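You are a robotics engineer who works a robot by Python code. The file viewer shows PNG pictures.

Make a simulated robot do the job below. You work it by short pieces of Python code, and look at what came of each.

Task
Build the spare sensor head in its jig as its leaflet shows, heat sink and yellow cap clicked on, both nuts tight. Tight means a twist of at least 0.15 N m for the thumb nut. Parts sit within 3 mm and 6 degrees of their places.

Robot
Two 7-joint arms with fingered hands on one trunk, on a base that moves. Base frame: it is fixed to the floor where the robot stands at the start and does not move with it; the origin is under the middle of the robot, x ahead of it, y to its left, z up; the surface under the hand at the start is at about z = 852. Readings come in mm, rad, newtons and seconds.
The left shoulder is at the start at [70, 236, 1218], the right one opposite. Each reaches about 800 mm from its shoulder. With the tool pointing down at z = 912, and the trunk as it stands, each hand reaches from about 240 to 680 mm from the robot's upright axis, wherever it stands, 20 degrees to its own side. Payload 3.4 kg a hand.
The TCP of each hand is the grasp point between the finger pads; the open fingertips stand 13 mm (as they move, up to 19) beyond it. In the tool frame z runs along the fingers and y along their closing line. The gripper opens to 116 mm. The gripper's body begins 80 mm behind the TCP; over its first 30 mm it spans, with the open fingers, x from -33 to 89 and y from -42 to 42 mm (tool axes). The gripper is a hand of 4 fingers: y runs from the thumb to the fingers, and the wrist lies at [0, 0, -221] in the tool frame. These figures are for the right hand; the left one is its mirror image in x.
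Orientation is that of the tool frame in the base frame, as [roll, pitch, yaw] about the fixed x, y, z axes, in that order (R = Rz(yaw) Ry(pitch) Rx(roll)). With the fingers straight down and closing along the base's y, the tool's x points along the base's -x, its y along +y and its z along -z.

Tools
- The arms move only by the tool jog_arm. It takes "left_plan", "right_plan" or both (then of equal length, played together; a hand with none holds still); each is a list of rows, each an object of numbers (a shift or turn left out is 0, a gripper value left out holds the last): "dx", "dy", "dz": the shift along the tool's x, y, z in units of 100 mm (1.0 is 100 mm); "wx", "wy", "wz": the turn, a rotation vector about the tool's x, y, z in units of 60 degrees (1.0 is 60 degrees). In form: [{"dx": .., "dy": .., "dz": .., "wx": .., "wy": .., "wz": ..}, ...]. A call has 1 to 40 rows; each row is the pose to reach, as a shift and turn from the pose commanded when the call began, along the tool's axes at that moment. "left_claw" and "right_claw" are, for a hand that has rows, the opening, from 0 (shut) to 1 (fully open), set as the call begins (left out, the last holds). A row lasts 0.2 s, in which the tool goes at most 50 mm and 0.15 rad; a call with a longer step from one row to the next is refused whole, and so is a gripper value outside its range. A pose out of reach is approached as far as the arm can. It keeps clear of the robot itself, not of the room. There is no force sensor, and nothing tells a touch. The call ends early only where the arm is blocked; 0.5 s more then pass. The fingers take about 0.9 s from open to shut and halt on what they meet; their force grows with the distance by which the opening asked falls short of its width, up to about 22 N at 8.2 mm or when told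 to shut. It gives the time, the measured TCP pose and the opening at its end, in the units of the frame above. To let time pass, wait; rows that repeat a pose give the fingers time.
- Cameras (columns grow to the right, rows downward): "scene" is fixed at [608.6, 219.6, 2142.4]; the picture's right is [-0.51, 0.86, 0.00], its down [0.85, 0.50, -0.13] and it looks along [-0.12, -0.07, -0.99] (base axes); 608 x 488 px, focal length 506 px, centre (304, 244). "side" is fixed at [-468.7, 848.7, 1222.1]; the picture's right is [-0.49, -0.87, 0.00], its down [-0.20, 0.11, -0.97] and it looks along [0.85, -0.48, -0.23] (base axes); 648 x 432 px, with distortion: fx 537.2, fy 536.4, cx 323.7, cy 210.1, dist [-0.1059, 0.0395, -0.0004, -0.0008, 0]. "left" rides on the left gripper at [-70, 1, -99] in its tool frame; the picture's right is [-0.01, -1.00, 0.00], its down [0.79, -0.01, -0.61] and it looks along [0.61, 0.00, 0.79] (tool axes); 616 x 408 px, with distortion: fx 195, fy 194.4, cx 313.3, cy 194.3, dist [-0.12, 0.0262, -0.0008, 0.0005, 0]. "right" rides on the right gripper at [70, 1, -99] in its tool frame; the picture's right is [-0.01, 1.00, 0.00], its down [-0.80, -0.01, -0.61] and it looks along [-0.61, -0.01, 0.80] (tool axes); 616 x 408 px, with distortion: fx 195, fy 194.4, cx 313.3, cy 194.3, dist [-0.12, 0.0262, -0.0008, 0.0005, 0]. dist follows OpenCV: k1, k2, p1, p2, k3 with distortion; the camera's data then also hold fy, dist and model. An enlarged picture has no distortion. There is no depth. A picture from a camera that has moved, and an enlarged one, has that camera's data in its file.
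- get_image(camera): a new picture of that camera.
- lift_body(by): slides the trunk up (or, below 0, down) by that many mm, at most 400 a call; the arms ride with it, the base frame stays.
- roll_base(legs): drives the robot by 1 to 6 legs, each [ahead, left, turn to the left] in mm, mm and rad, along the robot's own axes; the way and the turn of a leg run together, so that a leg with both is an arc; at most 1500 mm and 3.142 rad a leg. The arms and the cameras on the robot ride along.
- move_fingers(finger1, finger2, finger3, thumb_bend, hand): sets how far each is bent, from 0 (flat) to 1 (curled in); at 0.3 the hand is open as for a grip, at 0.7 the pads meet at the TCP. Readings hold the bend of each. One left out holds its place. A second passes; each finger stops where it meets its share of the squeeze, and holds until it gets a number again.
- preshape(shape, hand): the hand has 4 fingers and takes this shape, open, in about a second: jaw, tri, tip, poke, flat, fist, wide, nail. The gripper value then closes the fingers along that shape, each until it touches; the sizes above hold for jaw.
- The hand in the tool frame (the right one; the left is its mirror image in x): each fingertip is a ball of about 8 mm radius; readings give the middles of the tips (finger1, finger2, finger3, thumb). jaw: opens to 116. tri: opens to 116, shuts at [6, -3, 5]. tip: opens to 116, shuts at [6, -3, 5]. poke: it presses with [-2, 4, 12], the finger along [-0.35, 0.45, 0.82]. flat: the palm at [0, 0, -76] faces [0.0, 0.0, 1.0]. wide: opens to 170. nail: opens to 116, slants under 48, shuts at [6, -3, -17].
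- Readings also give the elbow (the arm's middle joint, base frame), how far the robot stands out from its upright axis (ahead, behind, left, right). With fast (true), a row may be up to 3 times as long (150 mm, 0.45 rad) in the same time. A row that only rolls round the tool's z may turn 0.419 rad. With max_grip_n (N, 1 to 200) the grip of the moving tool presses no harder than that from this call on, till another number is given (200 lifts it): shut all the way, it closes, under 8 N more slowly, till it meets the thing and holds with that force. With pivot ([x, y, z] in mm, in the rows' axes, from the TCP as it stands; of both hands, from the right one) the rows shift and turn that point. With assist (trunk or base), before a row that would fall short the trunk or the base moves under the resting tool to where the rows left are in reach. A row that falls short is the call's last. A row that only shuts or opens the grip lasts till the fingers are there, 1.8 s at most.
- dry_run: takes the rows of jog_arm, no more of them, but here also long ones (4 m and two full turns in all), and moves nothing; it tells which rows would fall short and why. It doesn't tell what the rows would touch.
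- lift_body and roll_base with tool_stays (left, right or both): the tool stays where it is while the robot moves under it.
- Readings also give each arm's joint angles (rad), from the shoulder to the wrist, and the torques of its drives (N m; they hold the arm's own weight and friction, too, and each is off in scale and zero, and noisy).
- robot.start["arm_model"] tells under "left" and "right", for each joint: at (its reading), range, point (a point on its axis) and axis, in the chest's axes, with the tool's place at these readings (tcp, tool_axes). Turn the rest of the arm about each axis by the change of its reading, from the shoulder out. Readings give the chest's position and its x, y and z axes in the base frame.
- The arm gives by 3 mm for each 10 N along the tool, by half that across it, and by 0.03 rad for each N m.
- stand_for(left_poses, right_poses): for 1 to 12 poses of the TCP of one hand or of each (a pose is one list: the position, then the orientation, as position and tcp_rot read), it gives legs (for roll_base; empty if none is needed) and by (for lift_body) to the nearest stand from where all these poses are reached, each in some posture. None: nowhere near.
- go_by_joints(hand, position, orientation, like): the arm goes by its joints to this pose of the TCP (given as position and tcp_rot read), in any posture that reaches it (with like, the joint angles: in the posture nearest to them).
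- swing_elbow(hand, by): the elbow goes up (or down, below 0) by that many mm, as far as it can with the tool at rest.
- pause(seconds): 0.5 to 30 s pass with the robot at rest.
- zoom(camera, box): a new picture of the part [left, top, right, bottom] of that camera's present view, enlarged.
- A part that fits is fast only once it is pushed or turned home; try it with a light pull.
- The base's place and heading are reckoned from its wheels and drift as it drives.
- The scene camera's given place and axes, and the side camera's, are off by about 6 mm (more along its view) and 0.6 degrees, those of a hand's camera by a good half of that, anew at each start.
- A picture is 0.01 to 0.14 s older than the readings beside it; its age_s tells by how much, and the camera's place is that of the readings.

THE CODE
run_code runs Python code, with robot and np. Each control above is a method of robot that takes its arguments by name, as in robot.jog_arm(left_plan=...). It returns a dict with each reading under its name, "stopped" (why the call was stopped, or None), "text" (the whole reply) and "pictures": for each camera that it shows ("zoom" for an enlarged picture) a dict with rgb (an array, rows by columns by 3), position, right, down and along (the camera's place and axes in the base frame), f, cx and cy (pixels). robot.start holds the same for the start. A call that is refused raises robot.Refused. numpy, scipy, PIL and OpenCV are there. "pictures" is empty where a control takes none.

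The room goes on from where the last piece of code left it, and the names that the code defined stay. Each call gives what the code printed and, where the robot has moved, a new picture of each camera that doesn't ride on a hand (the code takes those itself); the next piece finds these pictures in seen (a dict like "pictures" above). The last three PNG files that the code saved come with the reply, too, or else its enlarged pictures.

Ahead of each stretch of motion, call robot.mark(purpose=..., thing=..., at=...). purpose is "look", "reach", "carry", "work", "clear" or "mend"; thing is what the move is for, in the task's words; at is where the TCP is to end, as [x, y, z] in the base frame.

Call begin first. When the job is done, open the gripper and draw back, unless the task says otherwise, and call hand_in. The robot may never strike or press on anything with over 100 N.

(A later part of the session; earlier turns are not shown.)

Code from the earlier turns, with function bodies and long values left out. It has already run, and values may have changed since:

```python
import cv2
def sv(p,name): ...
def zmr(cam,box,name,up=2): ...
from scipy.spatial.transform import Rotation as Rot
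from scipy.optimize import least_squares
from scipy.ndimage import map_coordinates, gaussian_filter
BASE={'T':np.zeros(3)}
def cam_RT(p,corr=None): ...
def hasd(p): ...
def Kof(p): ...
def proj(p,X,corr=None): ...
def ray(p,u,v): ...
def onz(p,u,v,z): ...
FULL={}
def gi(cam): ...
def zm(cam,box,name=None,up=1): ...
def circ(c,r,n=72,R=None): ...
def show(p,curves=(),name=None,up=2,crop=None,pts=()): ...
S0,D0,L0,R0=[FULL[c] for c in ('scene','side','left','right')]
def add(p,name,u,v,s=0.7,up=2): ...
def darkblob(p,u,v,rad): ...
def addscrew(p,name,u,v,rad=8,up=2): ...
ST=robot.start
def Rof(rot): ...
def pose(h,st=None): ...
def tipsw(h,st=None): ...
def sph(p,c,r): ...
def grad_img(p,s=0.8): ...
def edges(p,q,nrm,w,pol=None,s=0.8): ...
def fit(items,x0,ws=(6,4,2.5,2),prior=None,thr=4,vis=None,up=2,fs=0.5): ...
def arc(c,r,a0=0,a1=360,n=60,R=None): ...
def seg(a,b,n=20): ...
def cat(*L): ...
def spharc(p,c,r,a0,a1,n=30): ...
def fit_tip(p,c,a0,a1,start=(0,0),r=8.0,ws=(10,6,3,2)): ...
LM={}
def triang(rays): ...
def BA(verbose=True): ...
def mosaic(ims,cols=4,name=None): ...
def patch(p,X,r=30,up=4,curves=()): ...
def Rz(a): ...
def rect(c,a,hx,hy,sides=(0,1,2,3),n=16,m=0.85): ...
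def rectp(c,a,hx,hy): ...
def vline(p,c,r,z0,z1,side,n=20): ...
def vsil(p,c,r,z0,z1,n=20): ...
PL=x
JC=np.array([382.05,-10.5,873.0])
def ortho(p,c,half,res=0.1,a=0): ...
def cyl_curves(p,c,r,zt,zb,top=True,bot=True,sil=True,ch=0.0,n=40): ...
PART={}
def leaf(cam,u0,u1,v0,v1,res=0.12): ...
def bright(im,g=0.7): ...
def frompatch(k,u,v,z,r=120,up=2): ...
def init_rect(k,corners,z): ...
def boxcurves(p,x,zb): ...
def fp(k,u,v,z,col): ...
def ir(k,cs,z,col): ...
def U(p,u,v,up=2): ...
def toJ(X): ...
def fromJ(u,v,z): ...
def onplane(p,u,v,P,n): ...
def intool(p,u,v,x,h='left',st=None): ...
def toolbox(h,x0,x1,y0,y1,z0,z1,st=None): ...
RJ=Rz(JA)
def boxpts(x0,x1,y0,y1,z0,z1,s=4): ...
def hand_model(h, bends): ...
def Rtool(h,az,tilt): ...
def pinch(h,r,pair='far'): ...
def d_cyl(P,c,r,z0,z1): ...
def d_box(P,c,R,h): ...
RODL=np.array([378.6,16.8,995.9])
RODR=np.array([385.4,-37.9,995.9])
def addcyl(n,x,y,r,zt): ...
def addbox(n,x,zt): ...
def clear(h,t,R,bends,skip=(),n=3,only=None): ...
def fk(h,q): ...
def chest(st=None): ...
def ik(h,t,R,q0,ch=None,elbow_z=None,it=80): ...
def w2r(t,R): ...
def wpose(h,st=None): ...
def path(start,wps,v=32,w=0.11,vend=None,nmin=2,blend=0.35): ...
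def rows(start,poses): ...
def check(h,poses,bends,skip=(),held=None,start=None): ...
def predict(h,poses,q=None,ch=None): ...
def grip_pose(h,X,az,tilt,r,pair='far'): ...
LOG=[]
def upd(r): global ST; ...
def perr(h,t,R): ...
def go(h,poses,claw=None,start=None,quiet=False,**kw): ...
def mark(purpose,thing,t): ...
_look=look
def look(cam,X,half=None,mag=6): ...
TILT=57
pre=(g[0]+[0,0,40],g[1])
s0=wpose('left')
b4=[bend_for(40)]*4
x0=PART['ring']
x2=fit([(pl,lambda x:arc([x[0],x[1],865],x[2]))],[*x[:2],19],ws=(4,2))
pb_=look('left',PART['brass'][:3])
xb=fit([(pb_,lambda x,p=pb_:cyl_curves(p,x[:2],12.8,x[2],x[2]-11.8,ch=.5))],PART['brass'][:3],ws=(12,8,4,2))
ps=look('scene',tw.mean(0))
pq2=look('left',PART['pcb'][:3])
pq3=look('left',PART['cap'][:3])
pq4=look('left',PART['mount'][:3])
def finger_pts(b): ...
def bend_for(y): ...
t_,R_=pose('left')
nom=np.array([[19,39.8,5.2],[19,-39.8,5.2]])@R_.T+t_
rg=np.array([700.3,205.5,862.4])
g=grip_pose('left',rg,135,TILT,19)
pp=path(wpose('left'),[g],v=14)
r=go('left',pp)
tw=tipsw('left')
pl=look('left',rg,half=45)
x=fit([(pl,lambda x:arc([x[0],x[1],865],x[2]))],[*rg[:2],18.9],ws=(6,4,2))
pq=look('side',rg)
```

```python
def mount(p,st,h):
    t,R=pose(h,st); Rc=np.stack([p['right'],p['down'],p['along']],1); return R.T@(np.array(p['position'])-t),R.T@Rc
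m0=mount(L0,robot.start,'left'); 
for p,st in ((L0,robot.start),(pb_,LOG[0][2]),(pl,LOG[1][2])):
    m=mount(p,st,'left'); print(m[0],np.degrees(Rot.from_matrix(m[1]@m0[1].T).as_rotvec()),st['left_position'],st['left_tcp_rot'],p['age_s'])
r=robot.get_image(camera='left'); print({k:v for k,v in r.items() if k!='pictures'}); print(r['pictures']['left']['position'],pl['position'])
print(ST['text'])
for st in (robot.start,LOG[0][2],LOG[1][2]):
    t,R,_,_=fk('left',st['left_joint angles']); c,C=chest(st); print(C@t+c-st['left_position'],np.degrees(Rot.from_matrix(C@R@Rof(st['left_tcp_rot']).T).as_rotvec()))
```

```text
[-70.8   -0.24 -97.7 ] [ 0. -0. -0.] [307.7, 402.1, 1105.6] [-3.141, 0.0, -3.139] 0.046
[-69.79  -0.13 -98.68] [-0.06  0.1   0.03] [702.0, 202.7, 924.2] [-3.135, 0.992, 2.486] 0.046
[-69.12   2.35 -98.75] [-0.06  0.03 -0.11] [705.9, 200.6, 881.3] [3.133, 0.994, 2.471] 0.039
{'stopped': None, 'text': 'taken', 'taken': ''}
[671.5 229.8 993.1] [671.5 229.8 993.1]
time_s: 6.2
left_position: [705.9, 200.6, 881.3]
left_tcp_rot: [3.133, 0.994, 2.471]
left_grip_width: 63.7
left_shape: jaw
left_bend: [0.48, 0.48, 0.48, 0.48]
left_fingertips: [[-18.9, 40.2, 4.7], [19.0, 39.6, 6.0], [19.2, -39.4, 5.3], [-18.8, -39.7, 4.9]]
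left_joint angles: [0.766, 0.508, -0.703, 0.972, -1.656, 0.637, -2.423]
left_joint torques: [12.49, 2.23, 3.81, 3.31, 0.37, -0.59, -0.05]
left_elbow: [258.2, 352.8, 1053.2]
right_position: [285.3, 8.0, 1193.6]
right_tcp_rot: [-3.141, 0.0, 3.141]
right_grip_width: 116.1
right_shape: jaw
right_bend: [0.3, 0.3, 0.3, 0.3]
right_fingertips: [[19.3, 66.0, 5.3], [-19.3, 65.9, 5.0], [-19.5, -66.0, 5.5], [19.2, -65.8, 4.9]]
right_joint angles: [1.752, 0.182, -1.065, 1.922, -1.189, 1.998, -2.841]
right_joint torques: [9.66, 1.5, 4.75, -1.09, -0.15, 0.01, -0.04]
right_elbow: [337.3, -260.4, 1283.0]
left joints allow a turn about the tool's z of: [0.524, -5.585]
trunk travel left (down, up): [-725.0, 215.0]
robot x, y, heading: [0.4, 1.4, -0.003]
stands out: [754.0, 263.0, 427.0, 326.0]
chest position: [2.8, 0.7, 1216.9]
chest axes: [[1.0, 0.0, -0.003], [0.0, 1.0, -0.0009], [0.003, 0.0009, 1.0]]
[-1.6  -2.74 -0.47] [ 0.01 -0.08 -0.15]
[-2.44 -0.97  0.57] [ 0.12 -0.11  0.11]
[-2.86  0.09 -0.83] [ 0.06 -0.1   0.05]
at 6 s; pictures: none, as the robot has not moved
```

```python
def mul(A,B): return A[0]+A[1]@B[0],A[1]@B[1]
def inv(A): return -A[1].T@A[0],A[1].T
def pert(A,x): return A[0]+np.array(x[:3]),Rot.from_rotvec(x[3:6]).as_matrix()@A[1]
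def diff(A,B): return np.r_[A[0]-B[0],Rot.from_matrix(A[1]@B[1].T).as_rotvec()]
def pd_(x): return '%s mm %s deg'%(np.round(x[:3],2),np.round(np.degrees(x[3:]),2))
MOUNT={}
for h,p in (('left',L0),('right',R0)):
    R,o=cam_RT(p); MOUNT[h]=mul(inv(pose(h,robot.start)),(o,R)); print(h,MOUNT[h][0])
def rawcam(p):
    R=np.stack([p['right'],p['down'],p['along']],1).astype(float); u,s,vt=np.linalg.svd(R); return np.array(p['position'],float),u@vt
NOMM={'left':(np.array([-70,1,-98.7]),mul(inv(pose('left',robot.start)),rawcam(L0))[1]),'right':(np.array([70,1,-98.7]),mul(inv(pose('right',robot.start)),rawcam(R0))[1])}
_camRT_old=cam_RT
def cam_RT(p,corr=None):
    if 'H' in p:
        o,R=mul(p['H']['T'],MOUNT[p['cam']]); return R,o
    return _camRT_old(p,corr)
def r2w(A):
    b=BASE['T']; return mul((np.array([b[0],b[1],0]),Rz(b[2])),A)
HP={}
def newH(h):
    p=robot.get_image(camera=h)['pictures'][h]; p['cam']=h
    A=r2w(pose(h)); B=r2w(mul(rawcam(p),inv(NOMM[h]))); T=pert(A,diff(B,A)/2)
    HP[h]={'T':T,'A':A,'B':B}; p['H']=HP[h]; FULL[h]=p; return p
def gi(cam):
    if cam in('left','right'): return newH(cam)
    p=robot.get_image(camera=cam)['pictures'][cam]; p['cam']=cam; FULL[cam]=p; return p
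def zm(cam,box,name=None,up=1):
    p=robot.zoom(camera=cam,box=[int(round(b)) for b in box])['pictures']['zoom']; p['cam']=cam
    if cam in('left','right'):
        if cam not in FULL: newH(cam)
        p['H']=HP[cam]
    if name: sv(cv2.resize(p['rgb'],None,fx=up,fy=up,interpolation=cv2.INTER_CUBIC),name)
    return p
def hp(h):
    if h not in FULL: newH(h)
    return HP[h]['T']
def tipsw(h): 
    t,R=hp(h); return t+tipsT(h)@R.T
def tipsT(h):
    a=np.array(ST[h+'_fingertips'],float).copy(); return a
# commanded-pose tracking: TRK[h] = list of (cumulative command, measured pose)
I4=(np.zeros(3),np.eye(3))
s_=[pose('left',robot.start),pose('left',LOG[0][2]),pose('left',LOG[1][2])]
C1=mul(inv(s_[0]),LOG[0][1]); C2=mul(C1,mul(inv(s_[1]),LOG[1][1]))
def both(st,p): A=pose('left',st); return pert(A,diff(mul(rawcam(p),inv(NOMM['left'])),A)/2)
TRK={'left':[(I4,both(robot.start,L0)),(C1,both(LOG[0][2],pb_)),(C2,both(LOG[1][2],pl))],'right':[(I4,pose('right'))]}
CUM={'left':C2,'right':I4}
def cmd(h,verbose=False):
    L=TRK[h][-12:]; n=len(L); E=mul(L[-1][1],mul(inv(L[-1][0]),CUM[h]))
    w=[0.8**(n-1-i) for i in range(n)]
    f=lambda x:np.concatenate([w[i]*diff(mul(pert(E,x),mul(inv(CUM[h]),C)),T)/[1,1,1,.004,.004,.004] for i,(C,T) in enumerate(L)])
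    x=least_squares(f,np.zeros(6),x_scale=[1,1,1,.003,.003,.003]).x; E=pert(E,x)
    if verbose:
        for C,T in L: print('  meas-cmd',pd_(diff(T,mul(E,mul(inv(CUM[h]),C)))))
    return E
cmd('left',True)
FULL.pop('left',None); FULL.pop('right',None)
pl=look('left',rg,half=45); t,R=hp('left'); nom=np.array([[-19,39.8,5.2],[19,39.8,5.2],[19,-39.8,5.2],[-19,-39.8,5.2]])@R.T+t
x=fit([(pl,lambda x:arc([x[0],x[1],865],x[2]))],[*rg[:2],18.9],ws=(12,6,4,2)); print(x,fit.info)
print('ring centre at grip height in tool',R.T@(np.array([x[0],x[1],862.4])-t))
show(pl,[circ([x[0],x[1],865],x[2])]+[sph(pl,t,8) for t in nom],'a.png');
```

```text
left [ -72.7     0.72 -103.27]
right [ 70.83  -0.18 -98.16]
  meas-cmd [ 0.62  1.17 -0.99] mm [ 0.   -0.1   0.11] deg
  meas-cmd [-0.99 -0.13  0.31] mm [-0.    0.17  0.15] deg
  meas-cmd [ 0.38 -0.39  0.21] mm [0.17 0.05 0.08] deg
[701.85 203.65  18.96] [(58, 60, 0.19)]
ring centre at grip height in tool [18.14 -0.83  6.11]
at 6 s; pictures: a.png
```

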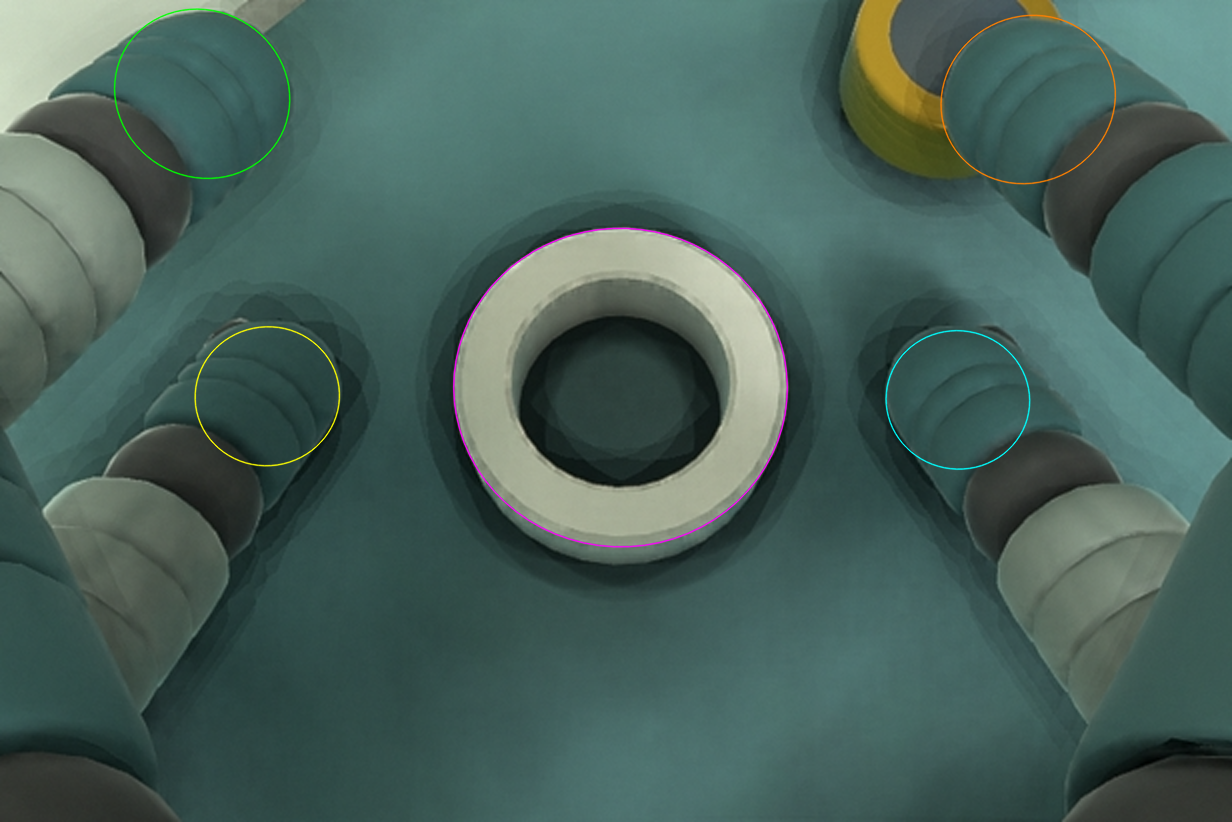

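```python
def upd(r):
    global ST
    ST={**ST,**{k:v for k,v in r.items() if k not in('pictures','text')}}; ST['text']=r['text']
    if r.get('stopped'): print('STOPPED:',r['stopped'])
    FULL.pop('left',None); FULL.pop('right',None)
    return r
def fingers(h,**k):
    r=upd(robot.move_fingers(hand=h,**k)); print('t',ST['time_s'],'bend',ST[h+'_bend'],'tips',ST[h+'_fingertips'],'w',ST[h+'_grip_width']); return r
def go(h,poses,claw=None,start=None,quiet=False,track=True,**kw):
    start=start or cmd(h); rr=rows(start,poses); assert len(rr)<=40,len(rr)
    a={h+'_plan':rr,**kw}
    if claw is not None: a[h+'_claw']=float(claw)
    r=upd(robot.jog_arm(**a)); LOG.append((h,poses[-1],dict(ST)))
    CUM[h]=mul(CUM[h],mul(inv(start),poses[-1])); T=hp(h)
    if r.get('stopped') or 'short' in r['text']: print(r['text'][:600]); TRK[h]=[]
    if track or not TRK[h]: TRK[h].append((CUM[h],T))
    if not quiet: print(h,len(rr),'rows t=%.1f'%ST['time_s'],'at',toJ(T[0]),'err',pd_(diff(T,poses[-1])),'grip',ST[h+'_grip_width'],'elbow',toJ(ST[h+'_elbow']).round(0),'chest',ST['chest position'][2],'q',np.array(ST[h+'_joint angles']))
    return r
r=fingers('left',finger2=0.7,finger3=0.7); print(r['text'][:300])
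pl=look('left',rg,half=45); t,R=hp('left')
x=fit([(pl,lambda x:arc([x[0],x[1],865],x[2]))],x,ws=(12,6,4,2)); print(x,fit.info)
print('ring centre at grip height in tool',R.T@(np.array([x[0],x[1],862.4])-t))
show(pl,[circ([x[0],x[1],865],x[2])]+[sph(pl,t,8) for t in tipsw('left')],'a.png');
```

```text
t 7.5 bend [0.48, 0.58, 0.58, 0.48] tips [[-18.9, 40.2, 4.7], [18.7, 24.9, 8.3], [19.2, -25.0, 7.9], [-18.8, -39.7, 4.9]] w 64.8
time_s: 7.5
left_position: [705.8, 200.6, 881.6]
left_tcp_rot: [3.132, 0.993, 2.473]
left_grip_width: 64.8
left_shape: fingers
left_bend: [0.48, 0.58, 0.58, 0.48]
left_fingertips: [[-18.9, 40.2, 4.7], [18.7, 24.9, 8.3], [19.2, -25.0, 7.9], [-18.8, -39.7, 4.9]]
left_joint angles: [0.768, 0.508, -0.70
[702.28 204.24  19.61] [(29, 60, 0.42)]
ring centre at grip height in tool [18.36 -0.04  6.3 ]
at 8 s; pictures: scene, side, a.png
```

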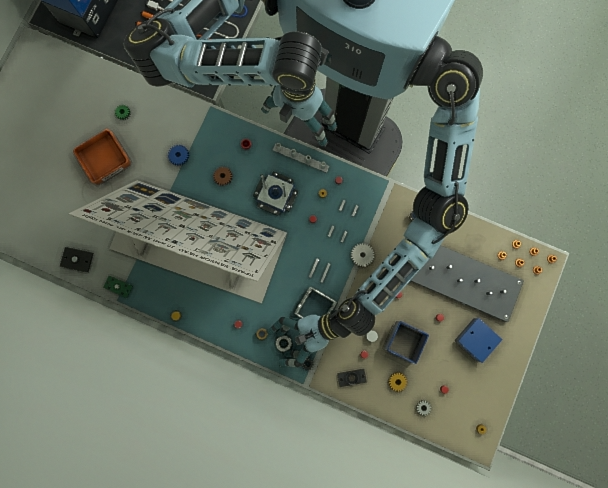

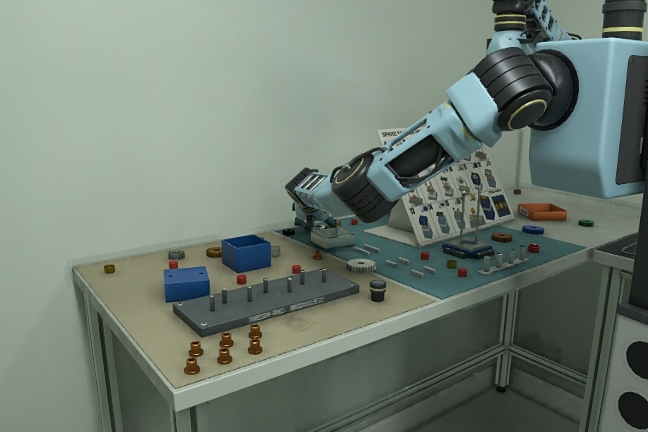

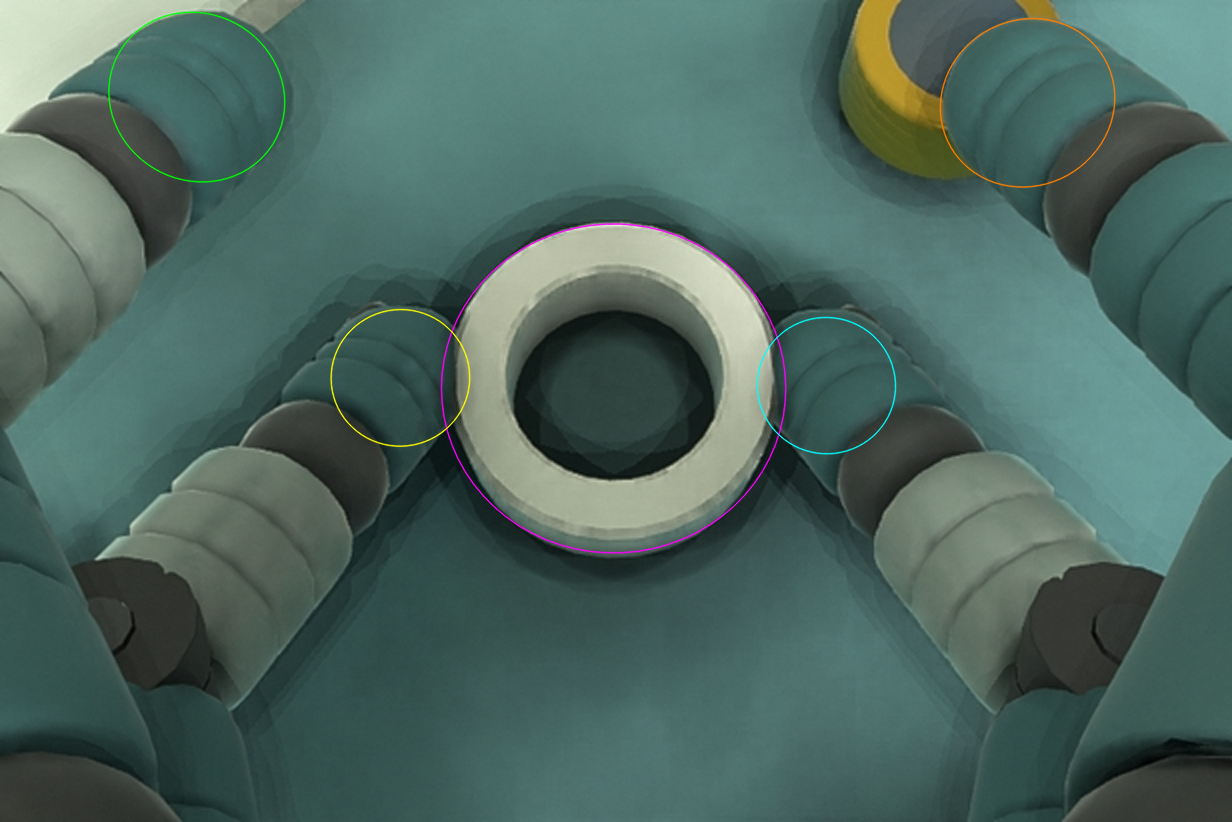

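```python
def pfit(T0,items,prior=(3,3,3,.1,.1,.1),ws=(8,5,3,2),**k):
    """fit the pose of a part; items: (picture, fn(T)->(P,T))"""
    x=fit([(it[0],(lambda x,f=it[1]:f(pert(T0,x))))+tuple(it[2:]) for it in items],np.zeros(6),prior=prior,ws=ws,**k)
    return pert(T0,x)
def parc(T,z,r,a0=0,a1=360,n=60,p=None,off=(0,0)):
    """arc on the part; with p the angles count from the direction towards that camera"""
    t,R=T; c=t+R@np.array([off[0],off[1],z])
    if p is not None:
        d=R.T@(cam_RT(p)[1]-c); a=np.degrees(np.arctan2(d[1],d[0])); a0+=a;a1+=a
    return arc(c,r,a0,a1,n,R)
def pcirc(T,z,r,off=(0,0)): return circ(T[0]+T[1]@np.array([off[0],off[1],z]),r,R=T[1])
def tilt(T): return np.degrees(RJ.T@T[1][:,2])[:2].round(2)
# ring's shape from the picture before closing
pr=pb_; 
T0=(np.array([700.3,205.45,852]),np.eye(3))
xs=fit([(pr,lambda x:cat(arc([x[0],x[1],864.3],x[2],n=40),arc([x[0],x[1],852.5],x[3],n=40,a0=-110,a1=30)))],[700.3,205.45,18.9,12.2],ws=(4,2)); print(xs,fit.info)
RING=lambda T,p:cat(parc(T,12.3,18.9,100,260,40,p),parc(T,0.5,18.9,-50,50,20,p),parc(T,0.5,xs[3],115,245,30,p),parc(T,12.3,xs[3],-60,60,30,p))
T=pfit((np.array([702.3,203.5,852]),np.eye(3)),[(pl,lambda T:RING(T,pl))],ws=(12,8,4,2)); print(T[0],tilt(T),fit.info)
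show(pl,[pcirc(T,12.3,18.9),pcirc(T,0.5,18.9),pcirc(T,0.5,xs[3]),pcirc(T,12.3,xs[3])],'a.png',pts=fit.data[0][2])
INH=mul(inv(hp('left')),T); print(INH[0],T[1].T@(tipsw('left')[1:3].mean(0)-T[0]))
def place_pose(h,inh,X,az,Rp=None):
    """hand pose that puts the held part's origin at X, upright, with the wrist towards az"""
    a=inh[1][:,2]; ap=mul((np.zeros(3),Rtool(h,az,TILT)),inh)[1][:,2]
    ax=np.cross(ap,[0,0,1]); Rc=Rot.from_rotvec(ax/ max(np.linalg.norm(ax),1e-9)*np.arcsin(np.linalg.norm(ax))).as_matrix()
    R=Rc@Rtool(h,az,TILT); return np.array(X,float)-R@inh[0],R
hov=place_pose('left',(INH[0],hp('left')[1].T),fromJ(0,0,1012),108)
s0=cmd('left'); mid=place_pose('left',(INH[0],hp('left')[1].T),fromJ(130,190,1000),120)
ppL=path(s0,[(s0[0]+[0,0,70],s0[1]),mid,hov],v=36)
held=INH[0]+np.r_[circ([0,0,0],19,12),circ([0,0,13],19,12)]@INH[1].T
print(len(ppL),check('left',ppL,[.48,.58,.58,.48],skip=('ring','table'),held=held,start=s0)); print(predict('left',ppL))
s1=cmd('right'); gR=grip_pose('right',fromJ(-115,-150,1010),-115,40,6)
ppR=path(s1,[gR],v=30,w=0.12); print(len(ppR),check('right',ppR,[.3]*4,start=s1),predict('right',ppR))
print(robot.dry_run(left_plan=rows(s0,ppL))['text'][:300]); print(robot.dry_run(right_plan=rows(s1,ppR))['text'][:600])
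```

```text
[700.38 205.46  18.86  12.2 ] [(10, 80, 0.27)]
[702.76 203.77 853.16] [-0.33  0.31] [(118, 120, 0.16)]
[25.73 -0.16 11.91] [ 0.5  -0.29  7.76]
18 [(8.6, 'frame', 0, [50.0, -10.0, -92.0]), (13.0, 'o8', 0, [19.0, 43.0, -30.0]), (14.1, 'held:rodL', 15), (15.3, 'rodL', 15, [19.0, -25.0, 5.0]), (17.2, 'held:rodR', 17), (21.3, 'brass', 0, [-19.0, -40.0, 5.0])]
(array([ 0.57,  0.81, -0.83,  2.44, -2.21,  0.99, -1.42]), np.float64(1.5035557779797098e-05), array([[  70.4 ,  168.  , 1217.08],
       [  70.4 ,  234.9 , 1217.13],
       [ 100.84,  294.39, 1169.48],
       [ 196.55,  418.53, 1056.01],
       [ 248.58,  335.4 , 1081.04],
       [ 304.57,  153.55, 1161.09],
       [ 324.26,  111.89, 1131.05]]))
20 [(97.5, 'rodR', 12, [-19.0, 66.0, 5.0]), (125.8, 'rodL', 12, [19.0, 66.0, 5.0]), (146.5, 'red', 19, [-19.0, 66.0, 5.0]), (146.7, 'o12', 19, [-19.0, 66.0, 5.0]), (148.8, 'sp1', 19, [-19.0, -66.0, 5.0]), (165.5, 'table', 16, [-19.0, -66.0, 5.0])] (array([ 0.97,  1.94, -1.12,  2.49, -1.17,  0.73, -2.23]), np.float64(122.57794348011102), array([[  70.4 , -170.4 , 1216.85],
       [  70.4 , -237.3 , 1216.81],
       [  46.03, -313.86, 1233.31],
       [  16.1 , -501.89, 1268.62],
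       [ 110.53, -472.11, 1247.38],
       [ 276.51, -358.78, 1200.24],
       [ 295.3 , -329.78, 1157.45]]))
every row is in reach
left fingertips at the last pose, as now bent (base frame): [[426.0, -11.0, 1053.0], [405.0, -1.0, 1019.0], [359.0, -22.0, 1019.0], [353.0, -45.0, 1052.0]]
right hand would fall short: row 13, 14, 15, 16, 17, 18, 19, 20 (row 13: joint 4 at its end (1 is at the shoulder); short by 11.0 mm and 0.087 rad; the last pose is in reach with the trunk moved by 150.0 mm; with assist the robot looks for a place from which the rows are in reach)
right fingertips at the last pose, as now bent (base frame): [[357.0, -168.0, 1036.0], [348.0, -195.0, 1011.0], [222.0, -155.0, 1011.0], [231.0, -127.0, 1036.0]]
at 8 s; pictures: scene, side, a.png
```

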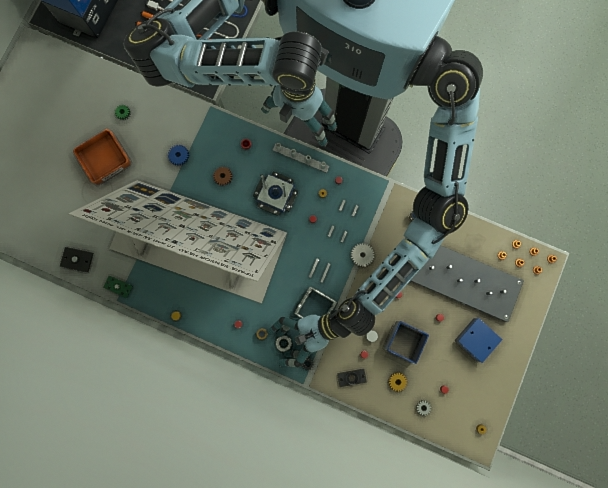

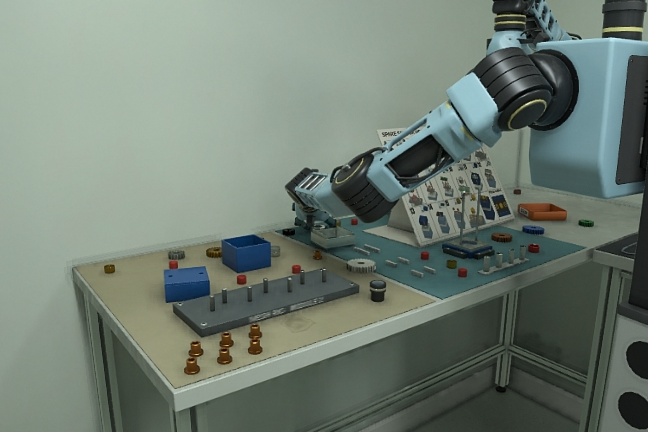

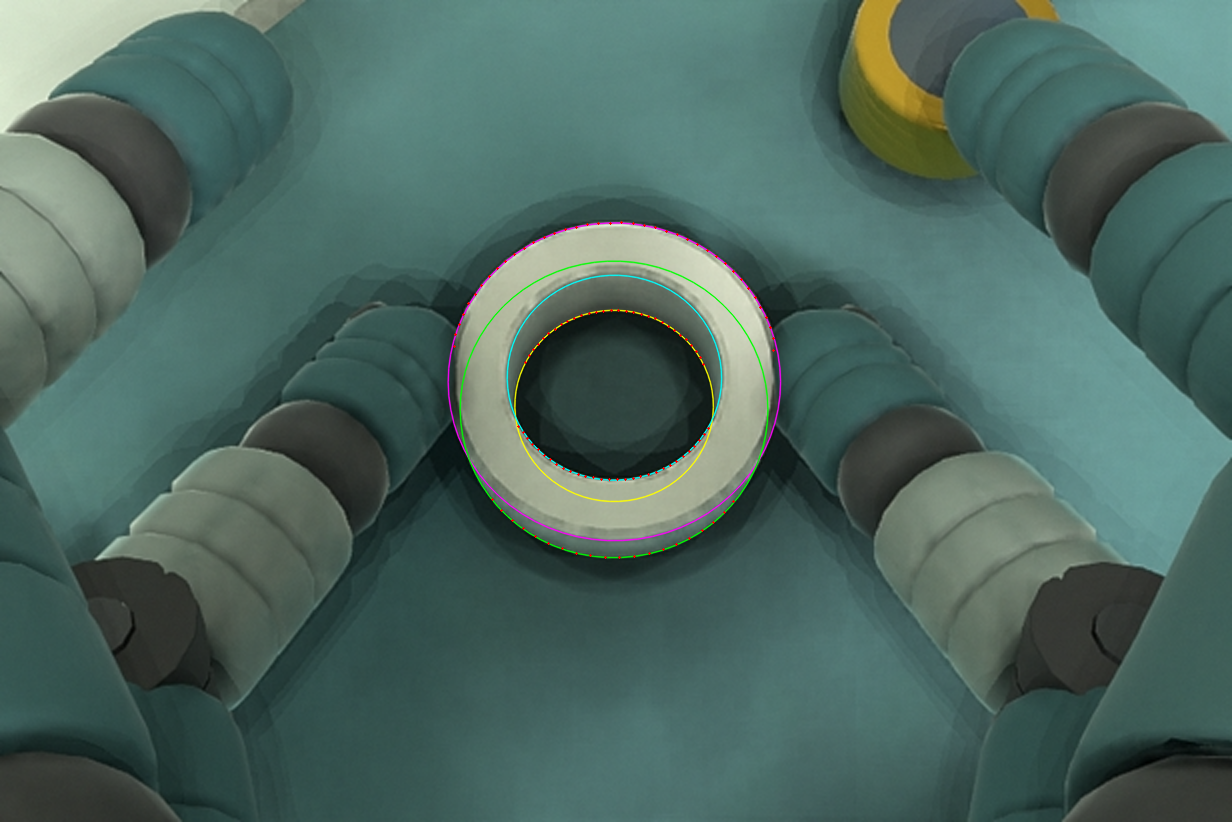

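```python
def lift(by):
    c0=ST['chest position'][2]; r=upd(robot.lift_body(by=by)); d=ST['chest position'][2]-c0
    for h in TRK:
        TRK[h]=[(C,(T[0]+[0,0,d],T[1])) for C,T in TRK[h]]; TRK[h].append((CUM[h],hp(h)))
    print('lifted',d,'t',ST['time_s']); return r
mark('carry','white ring (step 2)',hov[0])
lift(90)
s0=cmd('left',True)
ppL=path(s0,[mid,hov],v=36)
print(len(ppL),check('left',ppL,[.48,.58,.58,.48],skip=('ring','table'),held=held,start=s0)); print(predict('left',ppL)[:2],ST['left_fingertips'])
pl=look('left',mul(hp('left'),INH)[0],half=45)
T=pfit(mul(hp('left'),INH),[(pl,lambda T:RING(T,pl))],ws=(12,8,4,2)); print(mul(inv(hp('left')),T)[0],INH[0],tilt(T),fit.info)
assert fit.info[0][0]>70
r=go('left',ppL); cmd('left',True)
gi('left'); sv(cv2.resize(FULL['left']['rgb'],None,fx=2,fy=2),'a.png')
```

```text
lifted 92.19999999999982 t 9.3
  meas-cmd [ 0.22  1.44 -0.33] mm [-0.09 -0.16  0.07] deg
  meas-cmd [-1.34 -0.42  1.69] mm [-0.1   0.12  0.11] deg
  meas-cmd [ 0.07 -0.75  1.59] mm [ 0.08 -0.    0.04] deg
  meas-cmd [ 0.45  0.27 -1.62] mm [0.1  0.04 0.05] deg
16 [(14.1, 'held:rodL', 13), (15.4, 'rodL', 12, [19.0, -25.0, 5.0]), (17.2, 'held:rodR', 15), (31.2, 'rodR', 15, [19.0, -25.0, 5.0]), (48.3, 'wall', 0, [-19.0, 40.0, 5.0]), (59.5, 'leaflet', 5, [-19.0, -40.0, 5.0])]
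(array([ 0.28,  0.77, -0.83,  2.3 , -2.36,  0.81, -1.63]), np.float64(1.8778595787179475e-05)) [[-18.9, 40.2, 4.7], [18.7, 24.9, 8.3], [19.2, -25.0, 7.9], [-18.8, -39.7, 4.9]]
[25.9  -0.13 12.13] [25.73 -0.16 11.91] [-0.59  0.62] [(118, 120, 0.18)]
left 16 rows t=12.8 at [  -1.4    -4.6  1039.67] err [-2.59 -1.06 -0.39] mm [ 0.2  -0.2   0.27] deg grip 64.8 elbow [-182.  449. 1106.] chest 1308.8 q [ 0.27  0.76 -0.84  2.32 -2.39  0.82 -1.61]
  meas-cmd [ 1.57  2.15 -0.2 ] mm [-0.16 -0.09  0.06] deg
  meas-cmd [-0.28 -0.04  1.56] mm [-0.17  0.19  0.1 ] deg
  meas-cmd [ 1.07 -0.43  1.45] mm [0.01 0.07 0.03] deg
  meas-cmd [ 1.45  0.6  -1.76] mm [0.03 0.11 0.04] deg
  meas-cmd [-1.56 -0.56  0.16] mm [ 0.13 -0.12  0.25] deg
at 13 s; pictures: scene, side, a.png
```

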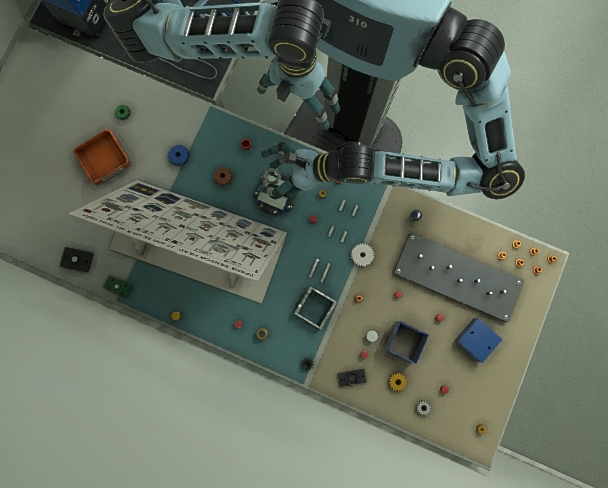

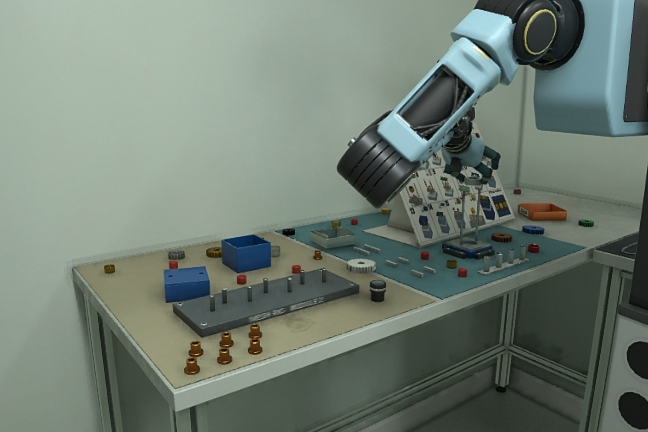

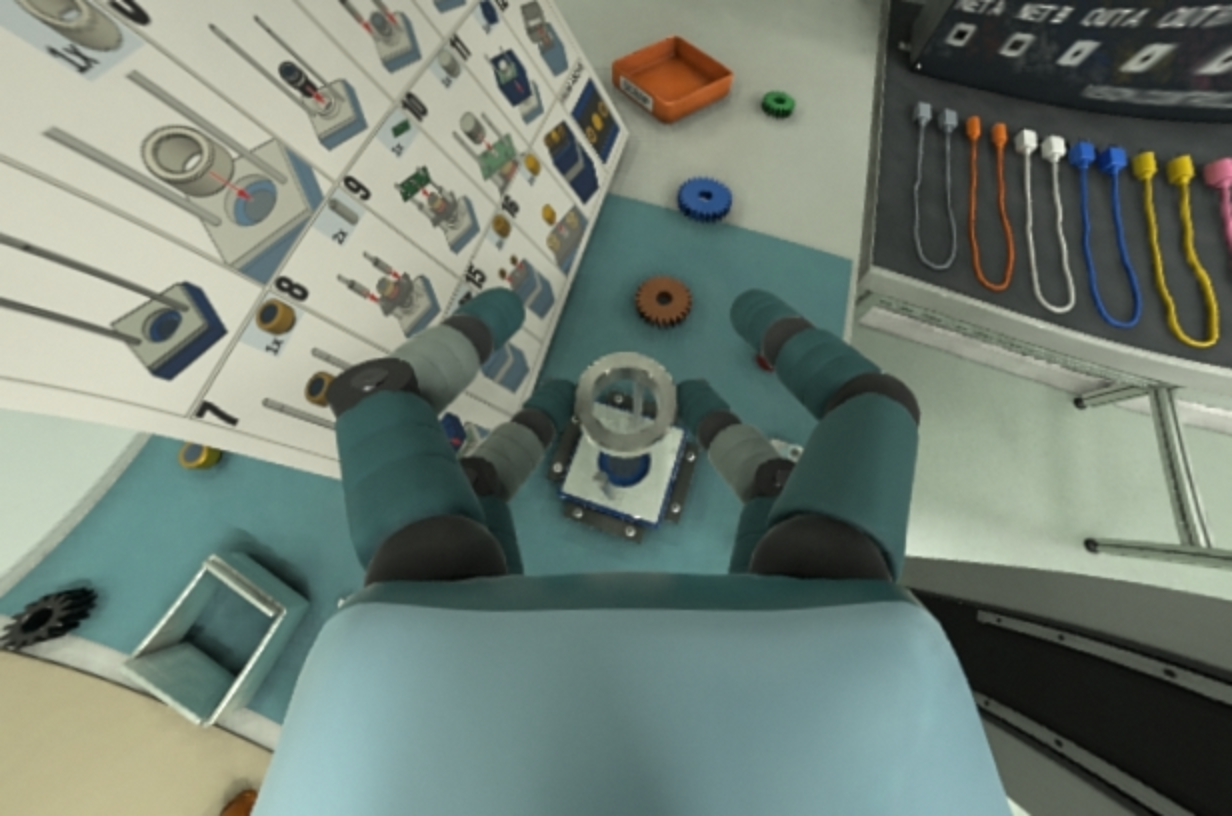

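```python
JS=[n for n in LM if n.startswith('j')]
def locate(h,p=None,names=None,extra=None,prior=(2,2,2,.004,.004,.004),verbose=True,skip=()):
    p=p or look(h,fromJ(0,0,865),half=62); H=HP[h]; T0=pert(H['A'],diff(H['B'],H['A'])/2); obs=[]
    for it in range(2):
        obs=[]
        for n in (names or JS):
            if n in skip: continue
            X=LM[n]; u,v=proj(p,X); s=p['f']/((X-cam_RT(p)[1])@cam_RT(p)[0][:,2])
            b=darkblob(p,u,v,s*(5.5 if it==0 else 3.6))
            if b is None or np.hypot(b[0]-u,b[1]-v)>s*(3.5 if it==0 else 0.8): continue
            g=p['rgb'].astype(float).mean(2); a=np.linspace(0,6.28,12); ringv=map_coordinates(g,[b[1]+2.1*s*np.sin(a),b[0]+2.1*s*np.cos(a)],order=1)
            if np.median(ringv)<g[int(round(b[1])),int(round(b[0]))]+25: continue
            obs.append((n,np.array(b)))
        def res(x):
            H['T']=pert(T0,x); return np.concatenate([(proj(p,LM[n])-b)/0.5 for n,b in obs]+[x/np.array(prior)])
        sol=least_squares(res,np.zeros(6),x_scale=prior,loss='soft_l1'); r_=res(sol.x)
    if verbose: print('locate',h,[(n,round(float(np.linalg.norm(proj(p,LM[n])-b)),1)) for n,b in obs],'shift',pd_(sol.x))
    H['obs']=obs; H['p']=p
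    return p
pl=locate('left')
ps=look('side',fromJ(0,0,1005)); pt=look('scene',fromJ(0,0,1015))
T=pfit(mul(hp('left'),INH),[(pl2:=look('left',fromJ(0,0,1015),half=30),lambda T:RING(T,pl2))],ws=(8,4,2)); print('hand',toJ(T[0]),tilt(T),fit.info)
def pcyl(T,p,r,z0,z1,top=True,bot=True,sil=True,ch=0.4):
    t,R=T; d=R.T@(cam_RT(p)[1]-t); a=np.arctan2(d[1],d[0]); L=[]
    if top: L.append(parc(T,z1-ch,r-ch/2,100,260,30,p))
    if bot: L.append(parc(T,z0+ch,r-ch/2,-75,75,30,p))
    if sil:
        b=np.arccos(min(0.99,r/np.hypot(d[0],d[1])))
        for s in (1,-1):
            q=np.array([r*np.cos(a+s*b),r*np.sin(a+s*b),0]); L.append(seg(t+R@(q+[0,0,z0+1.5]),t+R@(q+[0,0,z1-1.5]),8))
    return cat(*L)
mosaic([show(pl,[LM[n] for n in JS]+[rectp(PL[:3],*PL[3:6]),circ(JC,19.5),circ(RODL,2.8),circ(RODR,2.8)],up=1),show(pl2,[pcirc(T,12.3,18.9),pcirc(T,.5,18.9)],up=1),show(ps,[pcirc(T,12.3,18.9),pcirc(T,.5,18.9)],up=1),show(pt,[pcirc(T,12.3,18.9)],up=1)],2,'a.png');
```

```text
locate left [('jf_l', 0.2), ('jf_r', 0.6), ('jl_f', 0.1), ('jl_n', 0.2), ('jn_l', 0.2), ('jn_r', 0.1), ('jr_f', 0.3)] shift [ 0.18  1.36 -0.74] mm [0.11 0.01 0.02] deg
hand [  -2.09    0.68 1010.52] [-0.68  0.8 ] [(101, 120, 0.3)]
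at 13 s; pictures: a.png
```

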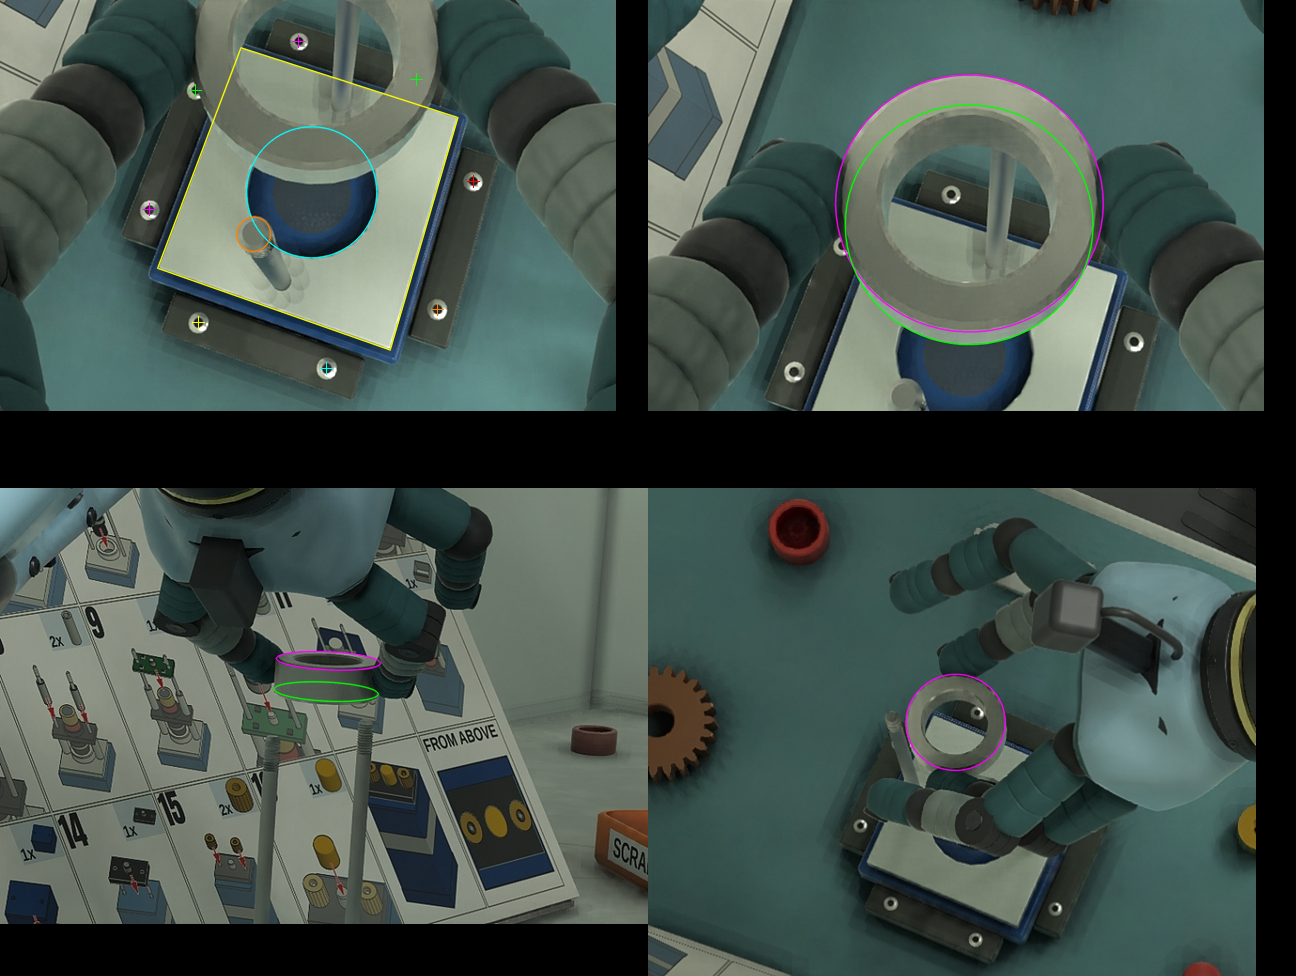

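```python
T=pfit(T,[(pl2,lambda T:RING(T,pl2)),(ps,lambda T:pcyl(T,ps,18.9,0,12.8,sil=False)),(pt,lambda T:parc(T,12.3,18.9))],ws=(3,2)); print('joint',toJ(T[0]),tilt(T),fit.info)
INH=mul(inv(hp('left')),T); print(INH[0],'pinch in part',T[1].T@(tipsw('left')[1:3].mean(0)-T[0]))
def rel(h,poses):
    C=cmd(h); H=hp(h); return [(t+C[0]-H[0],R@H[1].T@C[1]) for t,R in poses],C
def move(h,wps,v=32,w=0.11,claw=None,bends=None,skip=(),held=None,dry=False,blend=0.35,**kw):
    pp=path(hp(h),wps,v=v,w=w,blend=blend)
    if bends is not None: print('clear',check(h,pp,bends,skip=skip,held=held,start=hp(h))[:4])
    q,C=rel(h,pp)
    if dry:
        qq,e,pts=predict(h,pp); print(len(pp),robot.dry_run(**{h+'_plan':rows(C,q)})['text'].split('\n')[0][:400],qq,round(e,1),'elbow',toJ(r2w((pts[3],np.eye(3)))[0]).round(0)); return pp
    return go(h,q,claw=claw,start=C,**kw)
def align(h,inh,X,yaw=None,level=True):
    """hand pose that puts the part's origin at X, upright (and turned to yaw)"""
    H=hp(h); P=mul(H,inh); a=P[1][:,2]; ax=np.cross(a,[0,0,1]); Rc=Rot.from_rotvec(ax).as_matrix() if level else np.eye(3)
    if yaw is not None:
        x=(Rc@P[1])[:,0]; Rc=Rz((yaw-np.arctan2(x[1],x[0])+np.pi)%(2*np.pi)-np.pi)@Rc
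    R=Rc@H[1]; return np.array(X,float)-R@inh[0],R
a1=align('left',INH,fromJ(0,0,1002)); a2=align('left',INH,fromJ(0,0,880))
move('left',[a1,a2],v=22,bends=[.48,.58,.58,.48],held=held,skip=('ring',),dry=True)
move('left',[a1,a2],v=22)
def ringnow():
    global pl,pl2,ps,pt,T
    pl=locate('left',look('left',fromJ(0,0,865),half=66)); T=mul(hp('left'),INH)
    pl2=look('left',T[0]+[0,0,5],half=30); ps=look('side',T[0]); pt=look('scene',T[0])
    T=pfit(T,[(pl2,lambda T:RING(T,pl2))],ws=(4,2),prior=(1,1,1,.02,.02,.02)); print('hand',toJ(T[0]),tilt(T),fit.info)
    T=pfit(T,[(pl2,lambda T:RING(T,pl2)),(ps,lambda T:pcyl(T,ps,18.9,0,12.8,sil=False)),(pt,lambda T:parc(T,12.3,18.9))],ws=(3,2)); print('joint',toJ(T[0]),tilt(T),fit.info)
    mosaic([show(pl,[LM[n] for n in JS]+[rectp(PL[:3],*PL[3:6]),circ(JC,19.5),circ(RODL,2.8),circ(RODR,2.8)],up=1),show(pl2,[pcirc(T,12.3,18.9),pcirc(T,.5,18.9),circ(JC,19.5)],up=1),show(ps,[pcirc(T,12.3,18.9),pcirc(T,.5,18.9)],up=1),show(pt,[pcirc(T,12.3,18.9)],up=1)],2,'a.png')
ringnow()
```

```text
joint [  -2.05    0.59 1010.34] [-0.81  1.11] [(101, 120, 0.36), (32, 60, 0.5), (38, 60, 0.44)]
[26.08 -0.01 12.37] pinch in part [ 0.39 -0.38  8.29]
clear [(5.7, 'held:rodL', 2), (5.9, 'held:rodR', 2), (7.2, 'held:base', 8), (8.8, 'base', 8, [19.0, -25.0, 5.0])]
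9 every row is in reach [ 0.2   0.7  -0.99  1.95 -2.38  0.51 -1.84] 0.0 elbow [-200.  431. 1092.]
left 9 rows t=15.1 at [  2.51  -4.89 909.07] err [-0.22  0.47 -0.  ] mm [-0.29  0.09  0.29] deg grip 64.8 elbow [-198.  433. 1090.] chest 1308.8 q [ 0.21  0.7  -1.    1.95 -2.37  0.5  -1.84]
locate left [('jl_f', 0.2), ('jl_n', 0.3), ('jn_l', 0.2), ('jn_r', 0.1), ('jr_f', 0.2), ('jr_n', 0.2)] shift [ 0.07  1.58 -0.61] mm [ 0.08  0.01 -0.02] deg
hand [  1.2    0.92 880.12] [ 0.54 -0.32] [(95, 120, 0.22)]
joint [  1.23   0.79 879.75] [ 0.32 -0.05] [(97, 120, 0.34), (33, 60, 0.57), (29, 60, 0.43)]
at 15 s; pictures: scene, side, a.png
```

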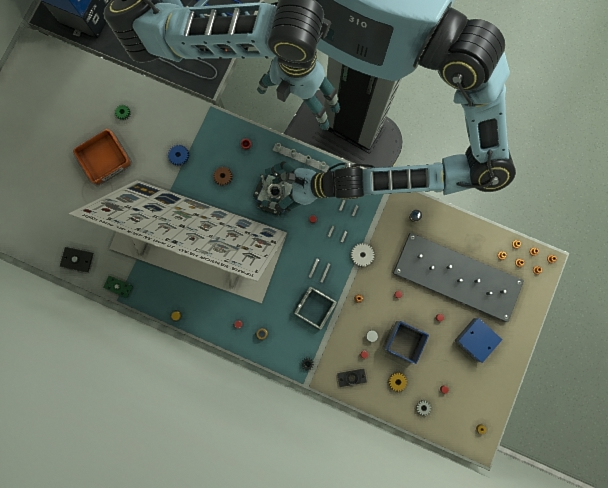

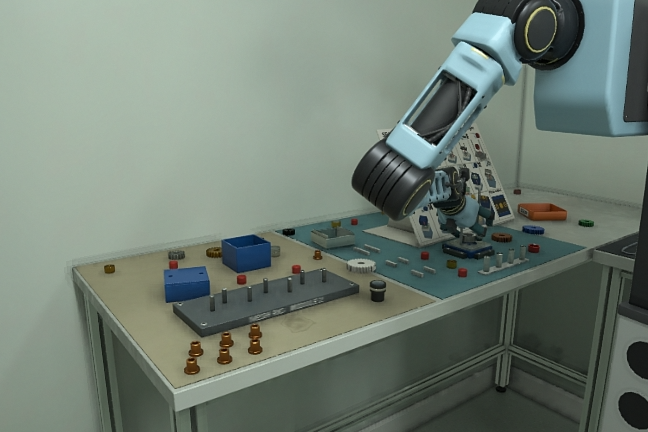

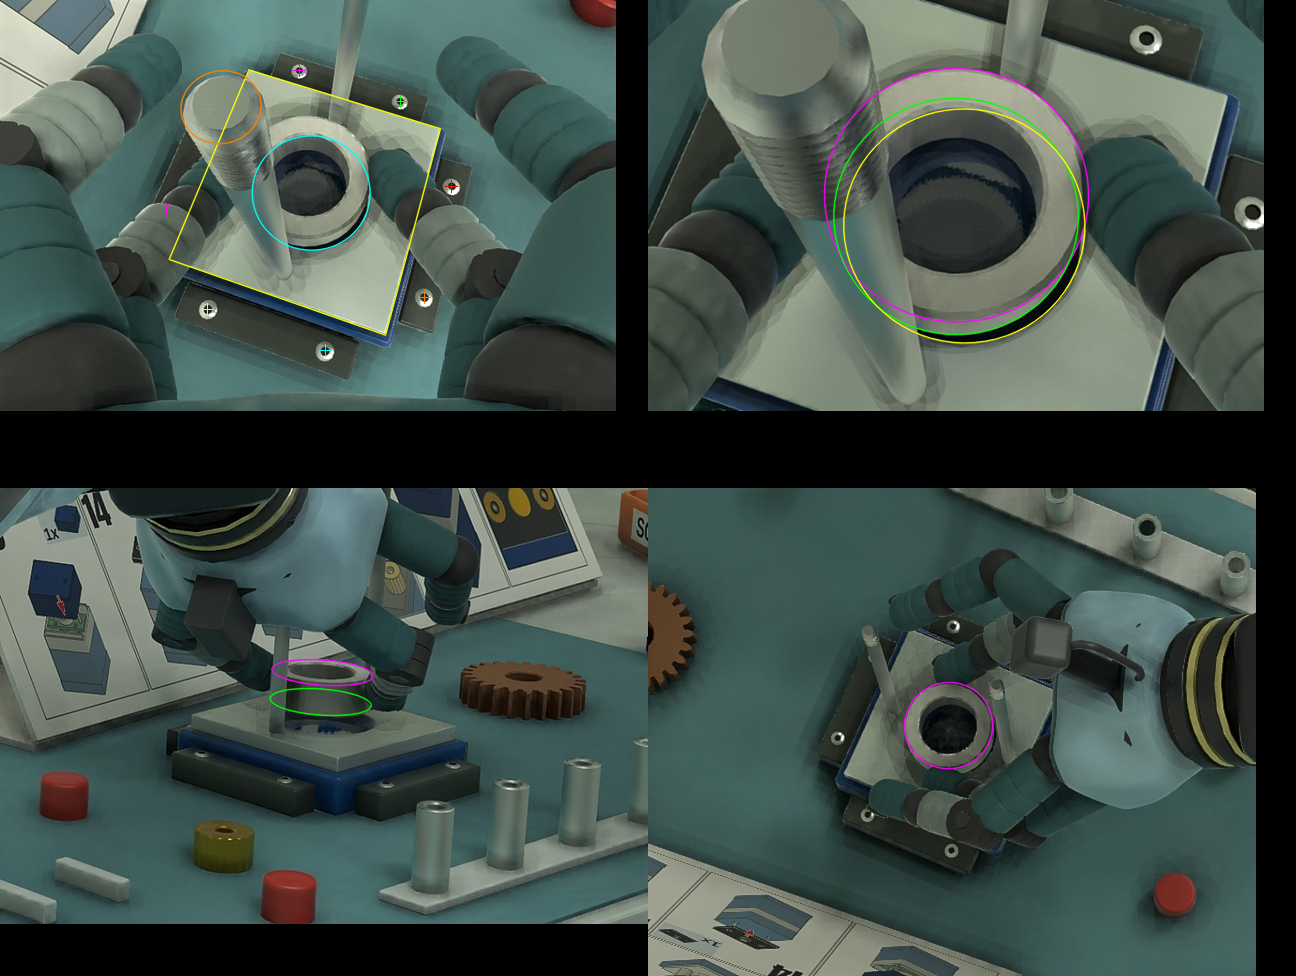

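```python
INH=mul(inv(hp('left')),T)
a1=align('left',INH,fromJ(0,0,876.5),level=False); a2=align('left',INH,fromJ(0,0,873.8),level=False)
move('left',[a1,a2],v=3)
ringnow()
```

```text
left 5 rows t=16.3 at [  1.33  -6.27 902.87] err [-0.08 -0.11 -0.4 ] mm [-0.17  0.11  0.19] deg grip 64.8 elbow [-201.  432. 1091.] chest 1308.8 q [ 0.2   0.69 -1.    1.93 -2.38  0.49 -1.85]
locate left [('jl_f', 0.2), ('jl_n', 0.2), ('jn_l', 0.3), ('jn_r', 0.1), ('jr_f', 0.3), ('jr_n', 0.3)] shift [ 0.45  1.29 -0.19] mm [0.09 0.02 0.02] deg
hand [  0.35  -0.76 874.33] [ 0.64 -0.43] [(112, 120, 0.27)]
joint [  0.37  -0.79 874.24] [ 0.45 -0.33] [(111, 120, 0.31), (34, 60, 0.46), (40, 60, 0.64)]
at 16 s; pictures: scene, side, a.png
```

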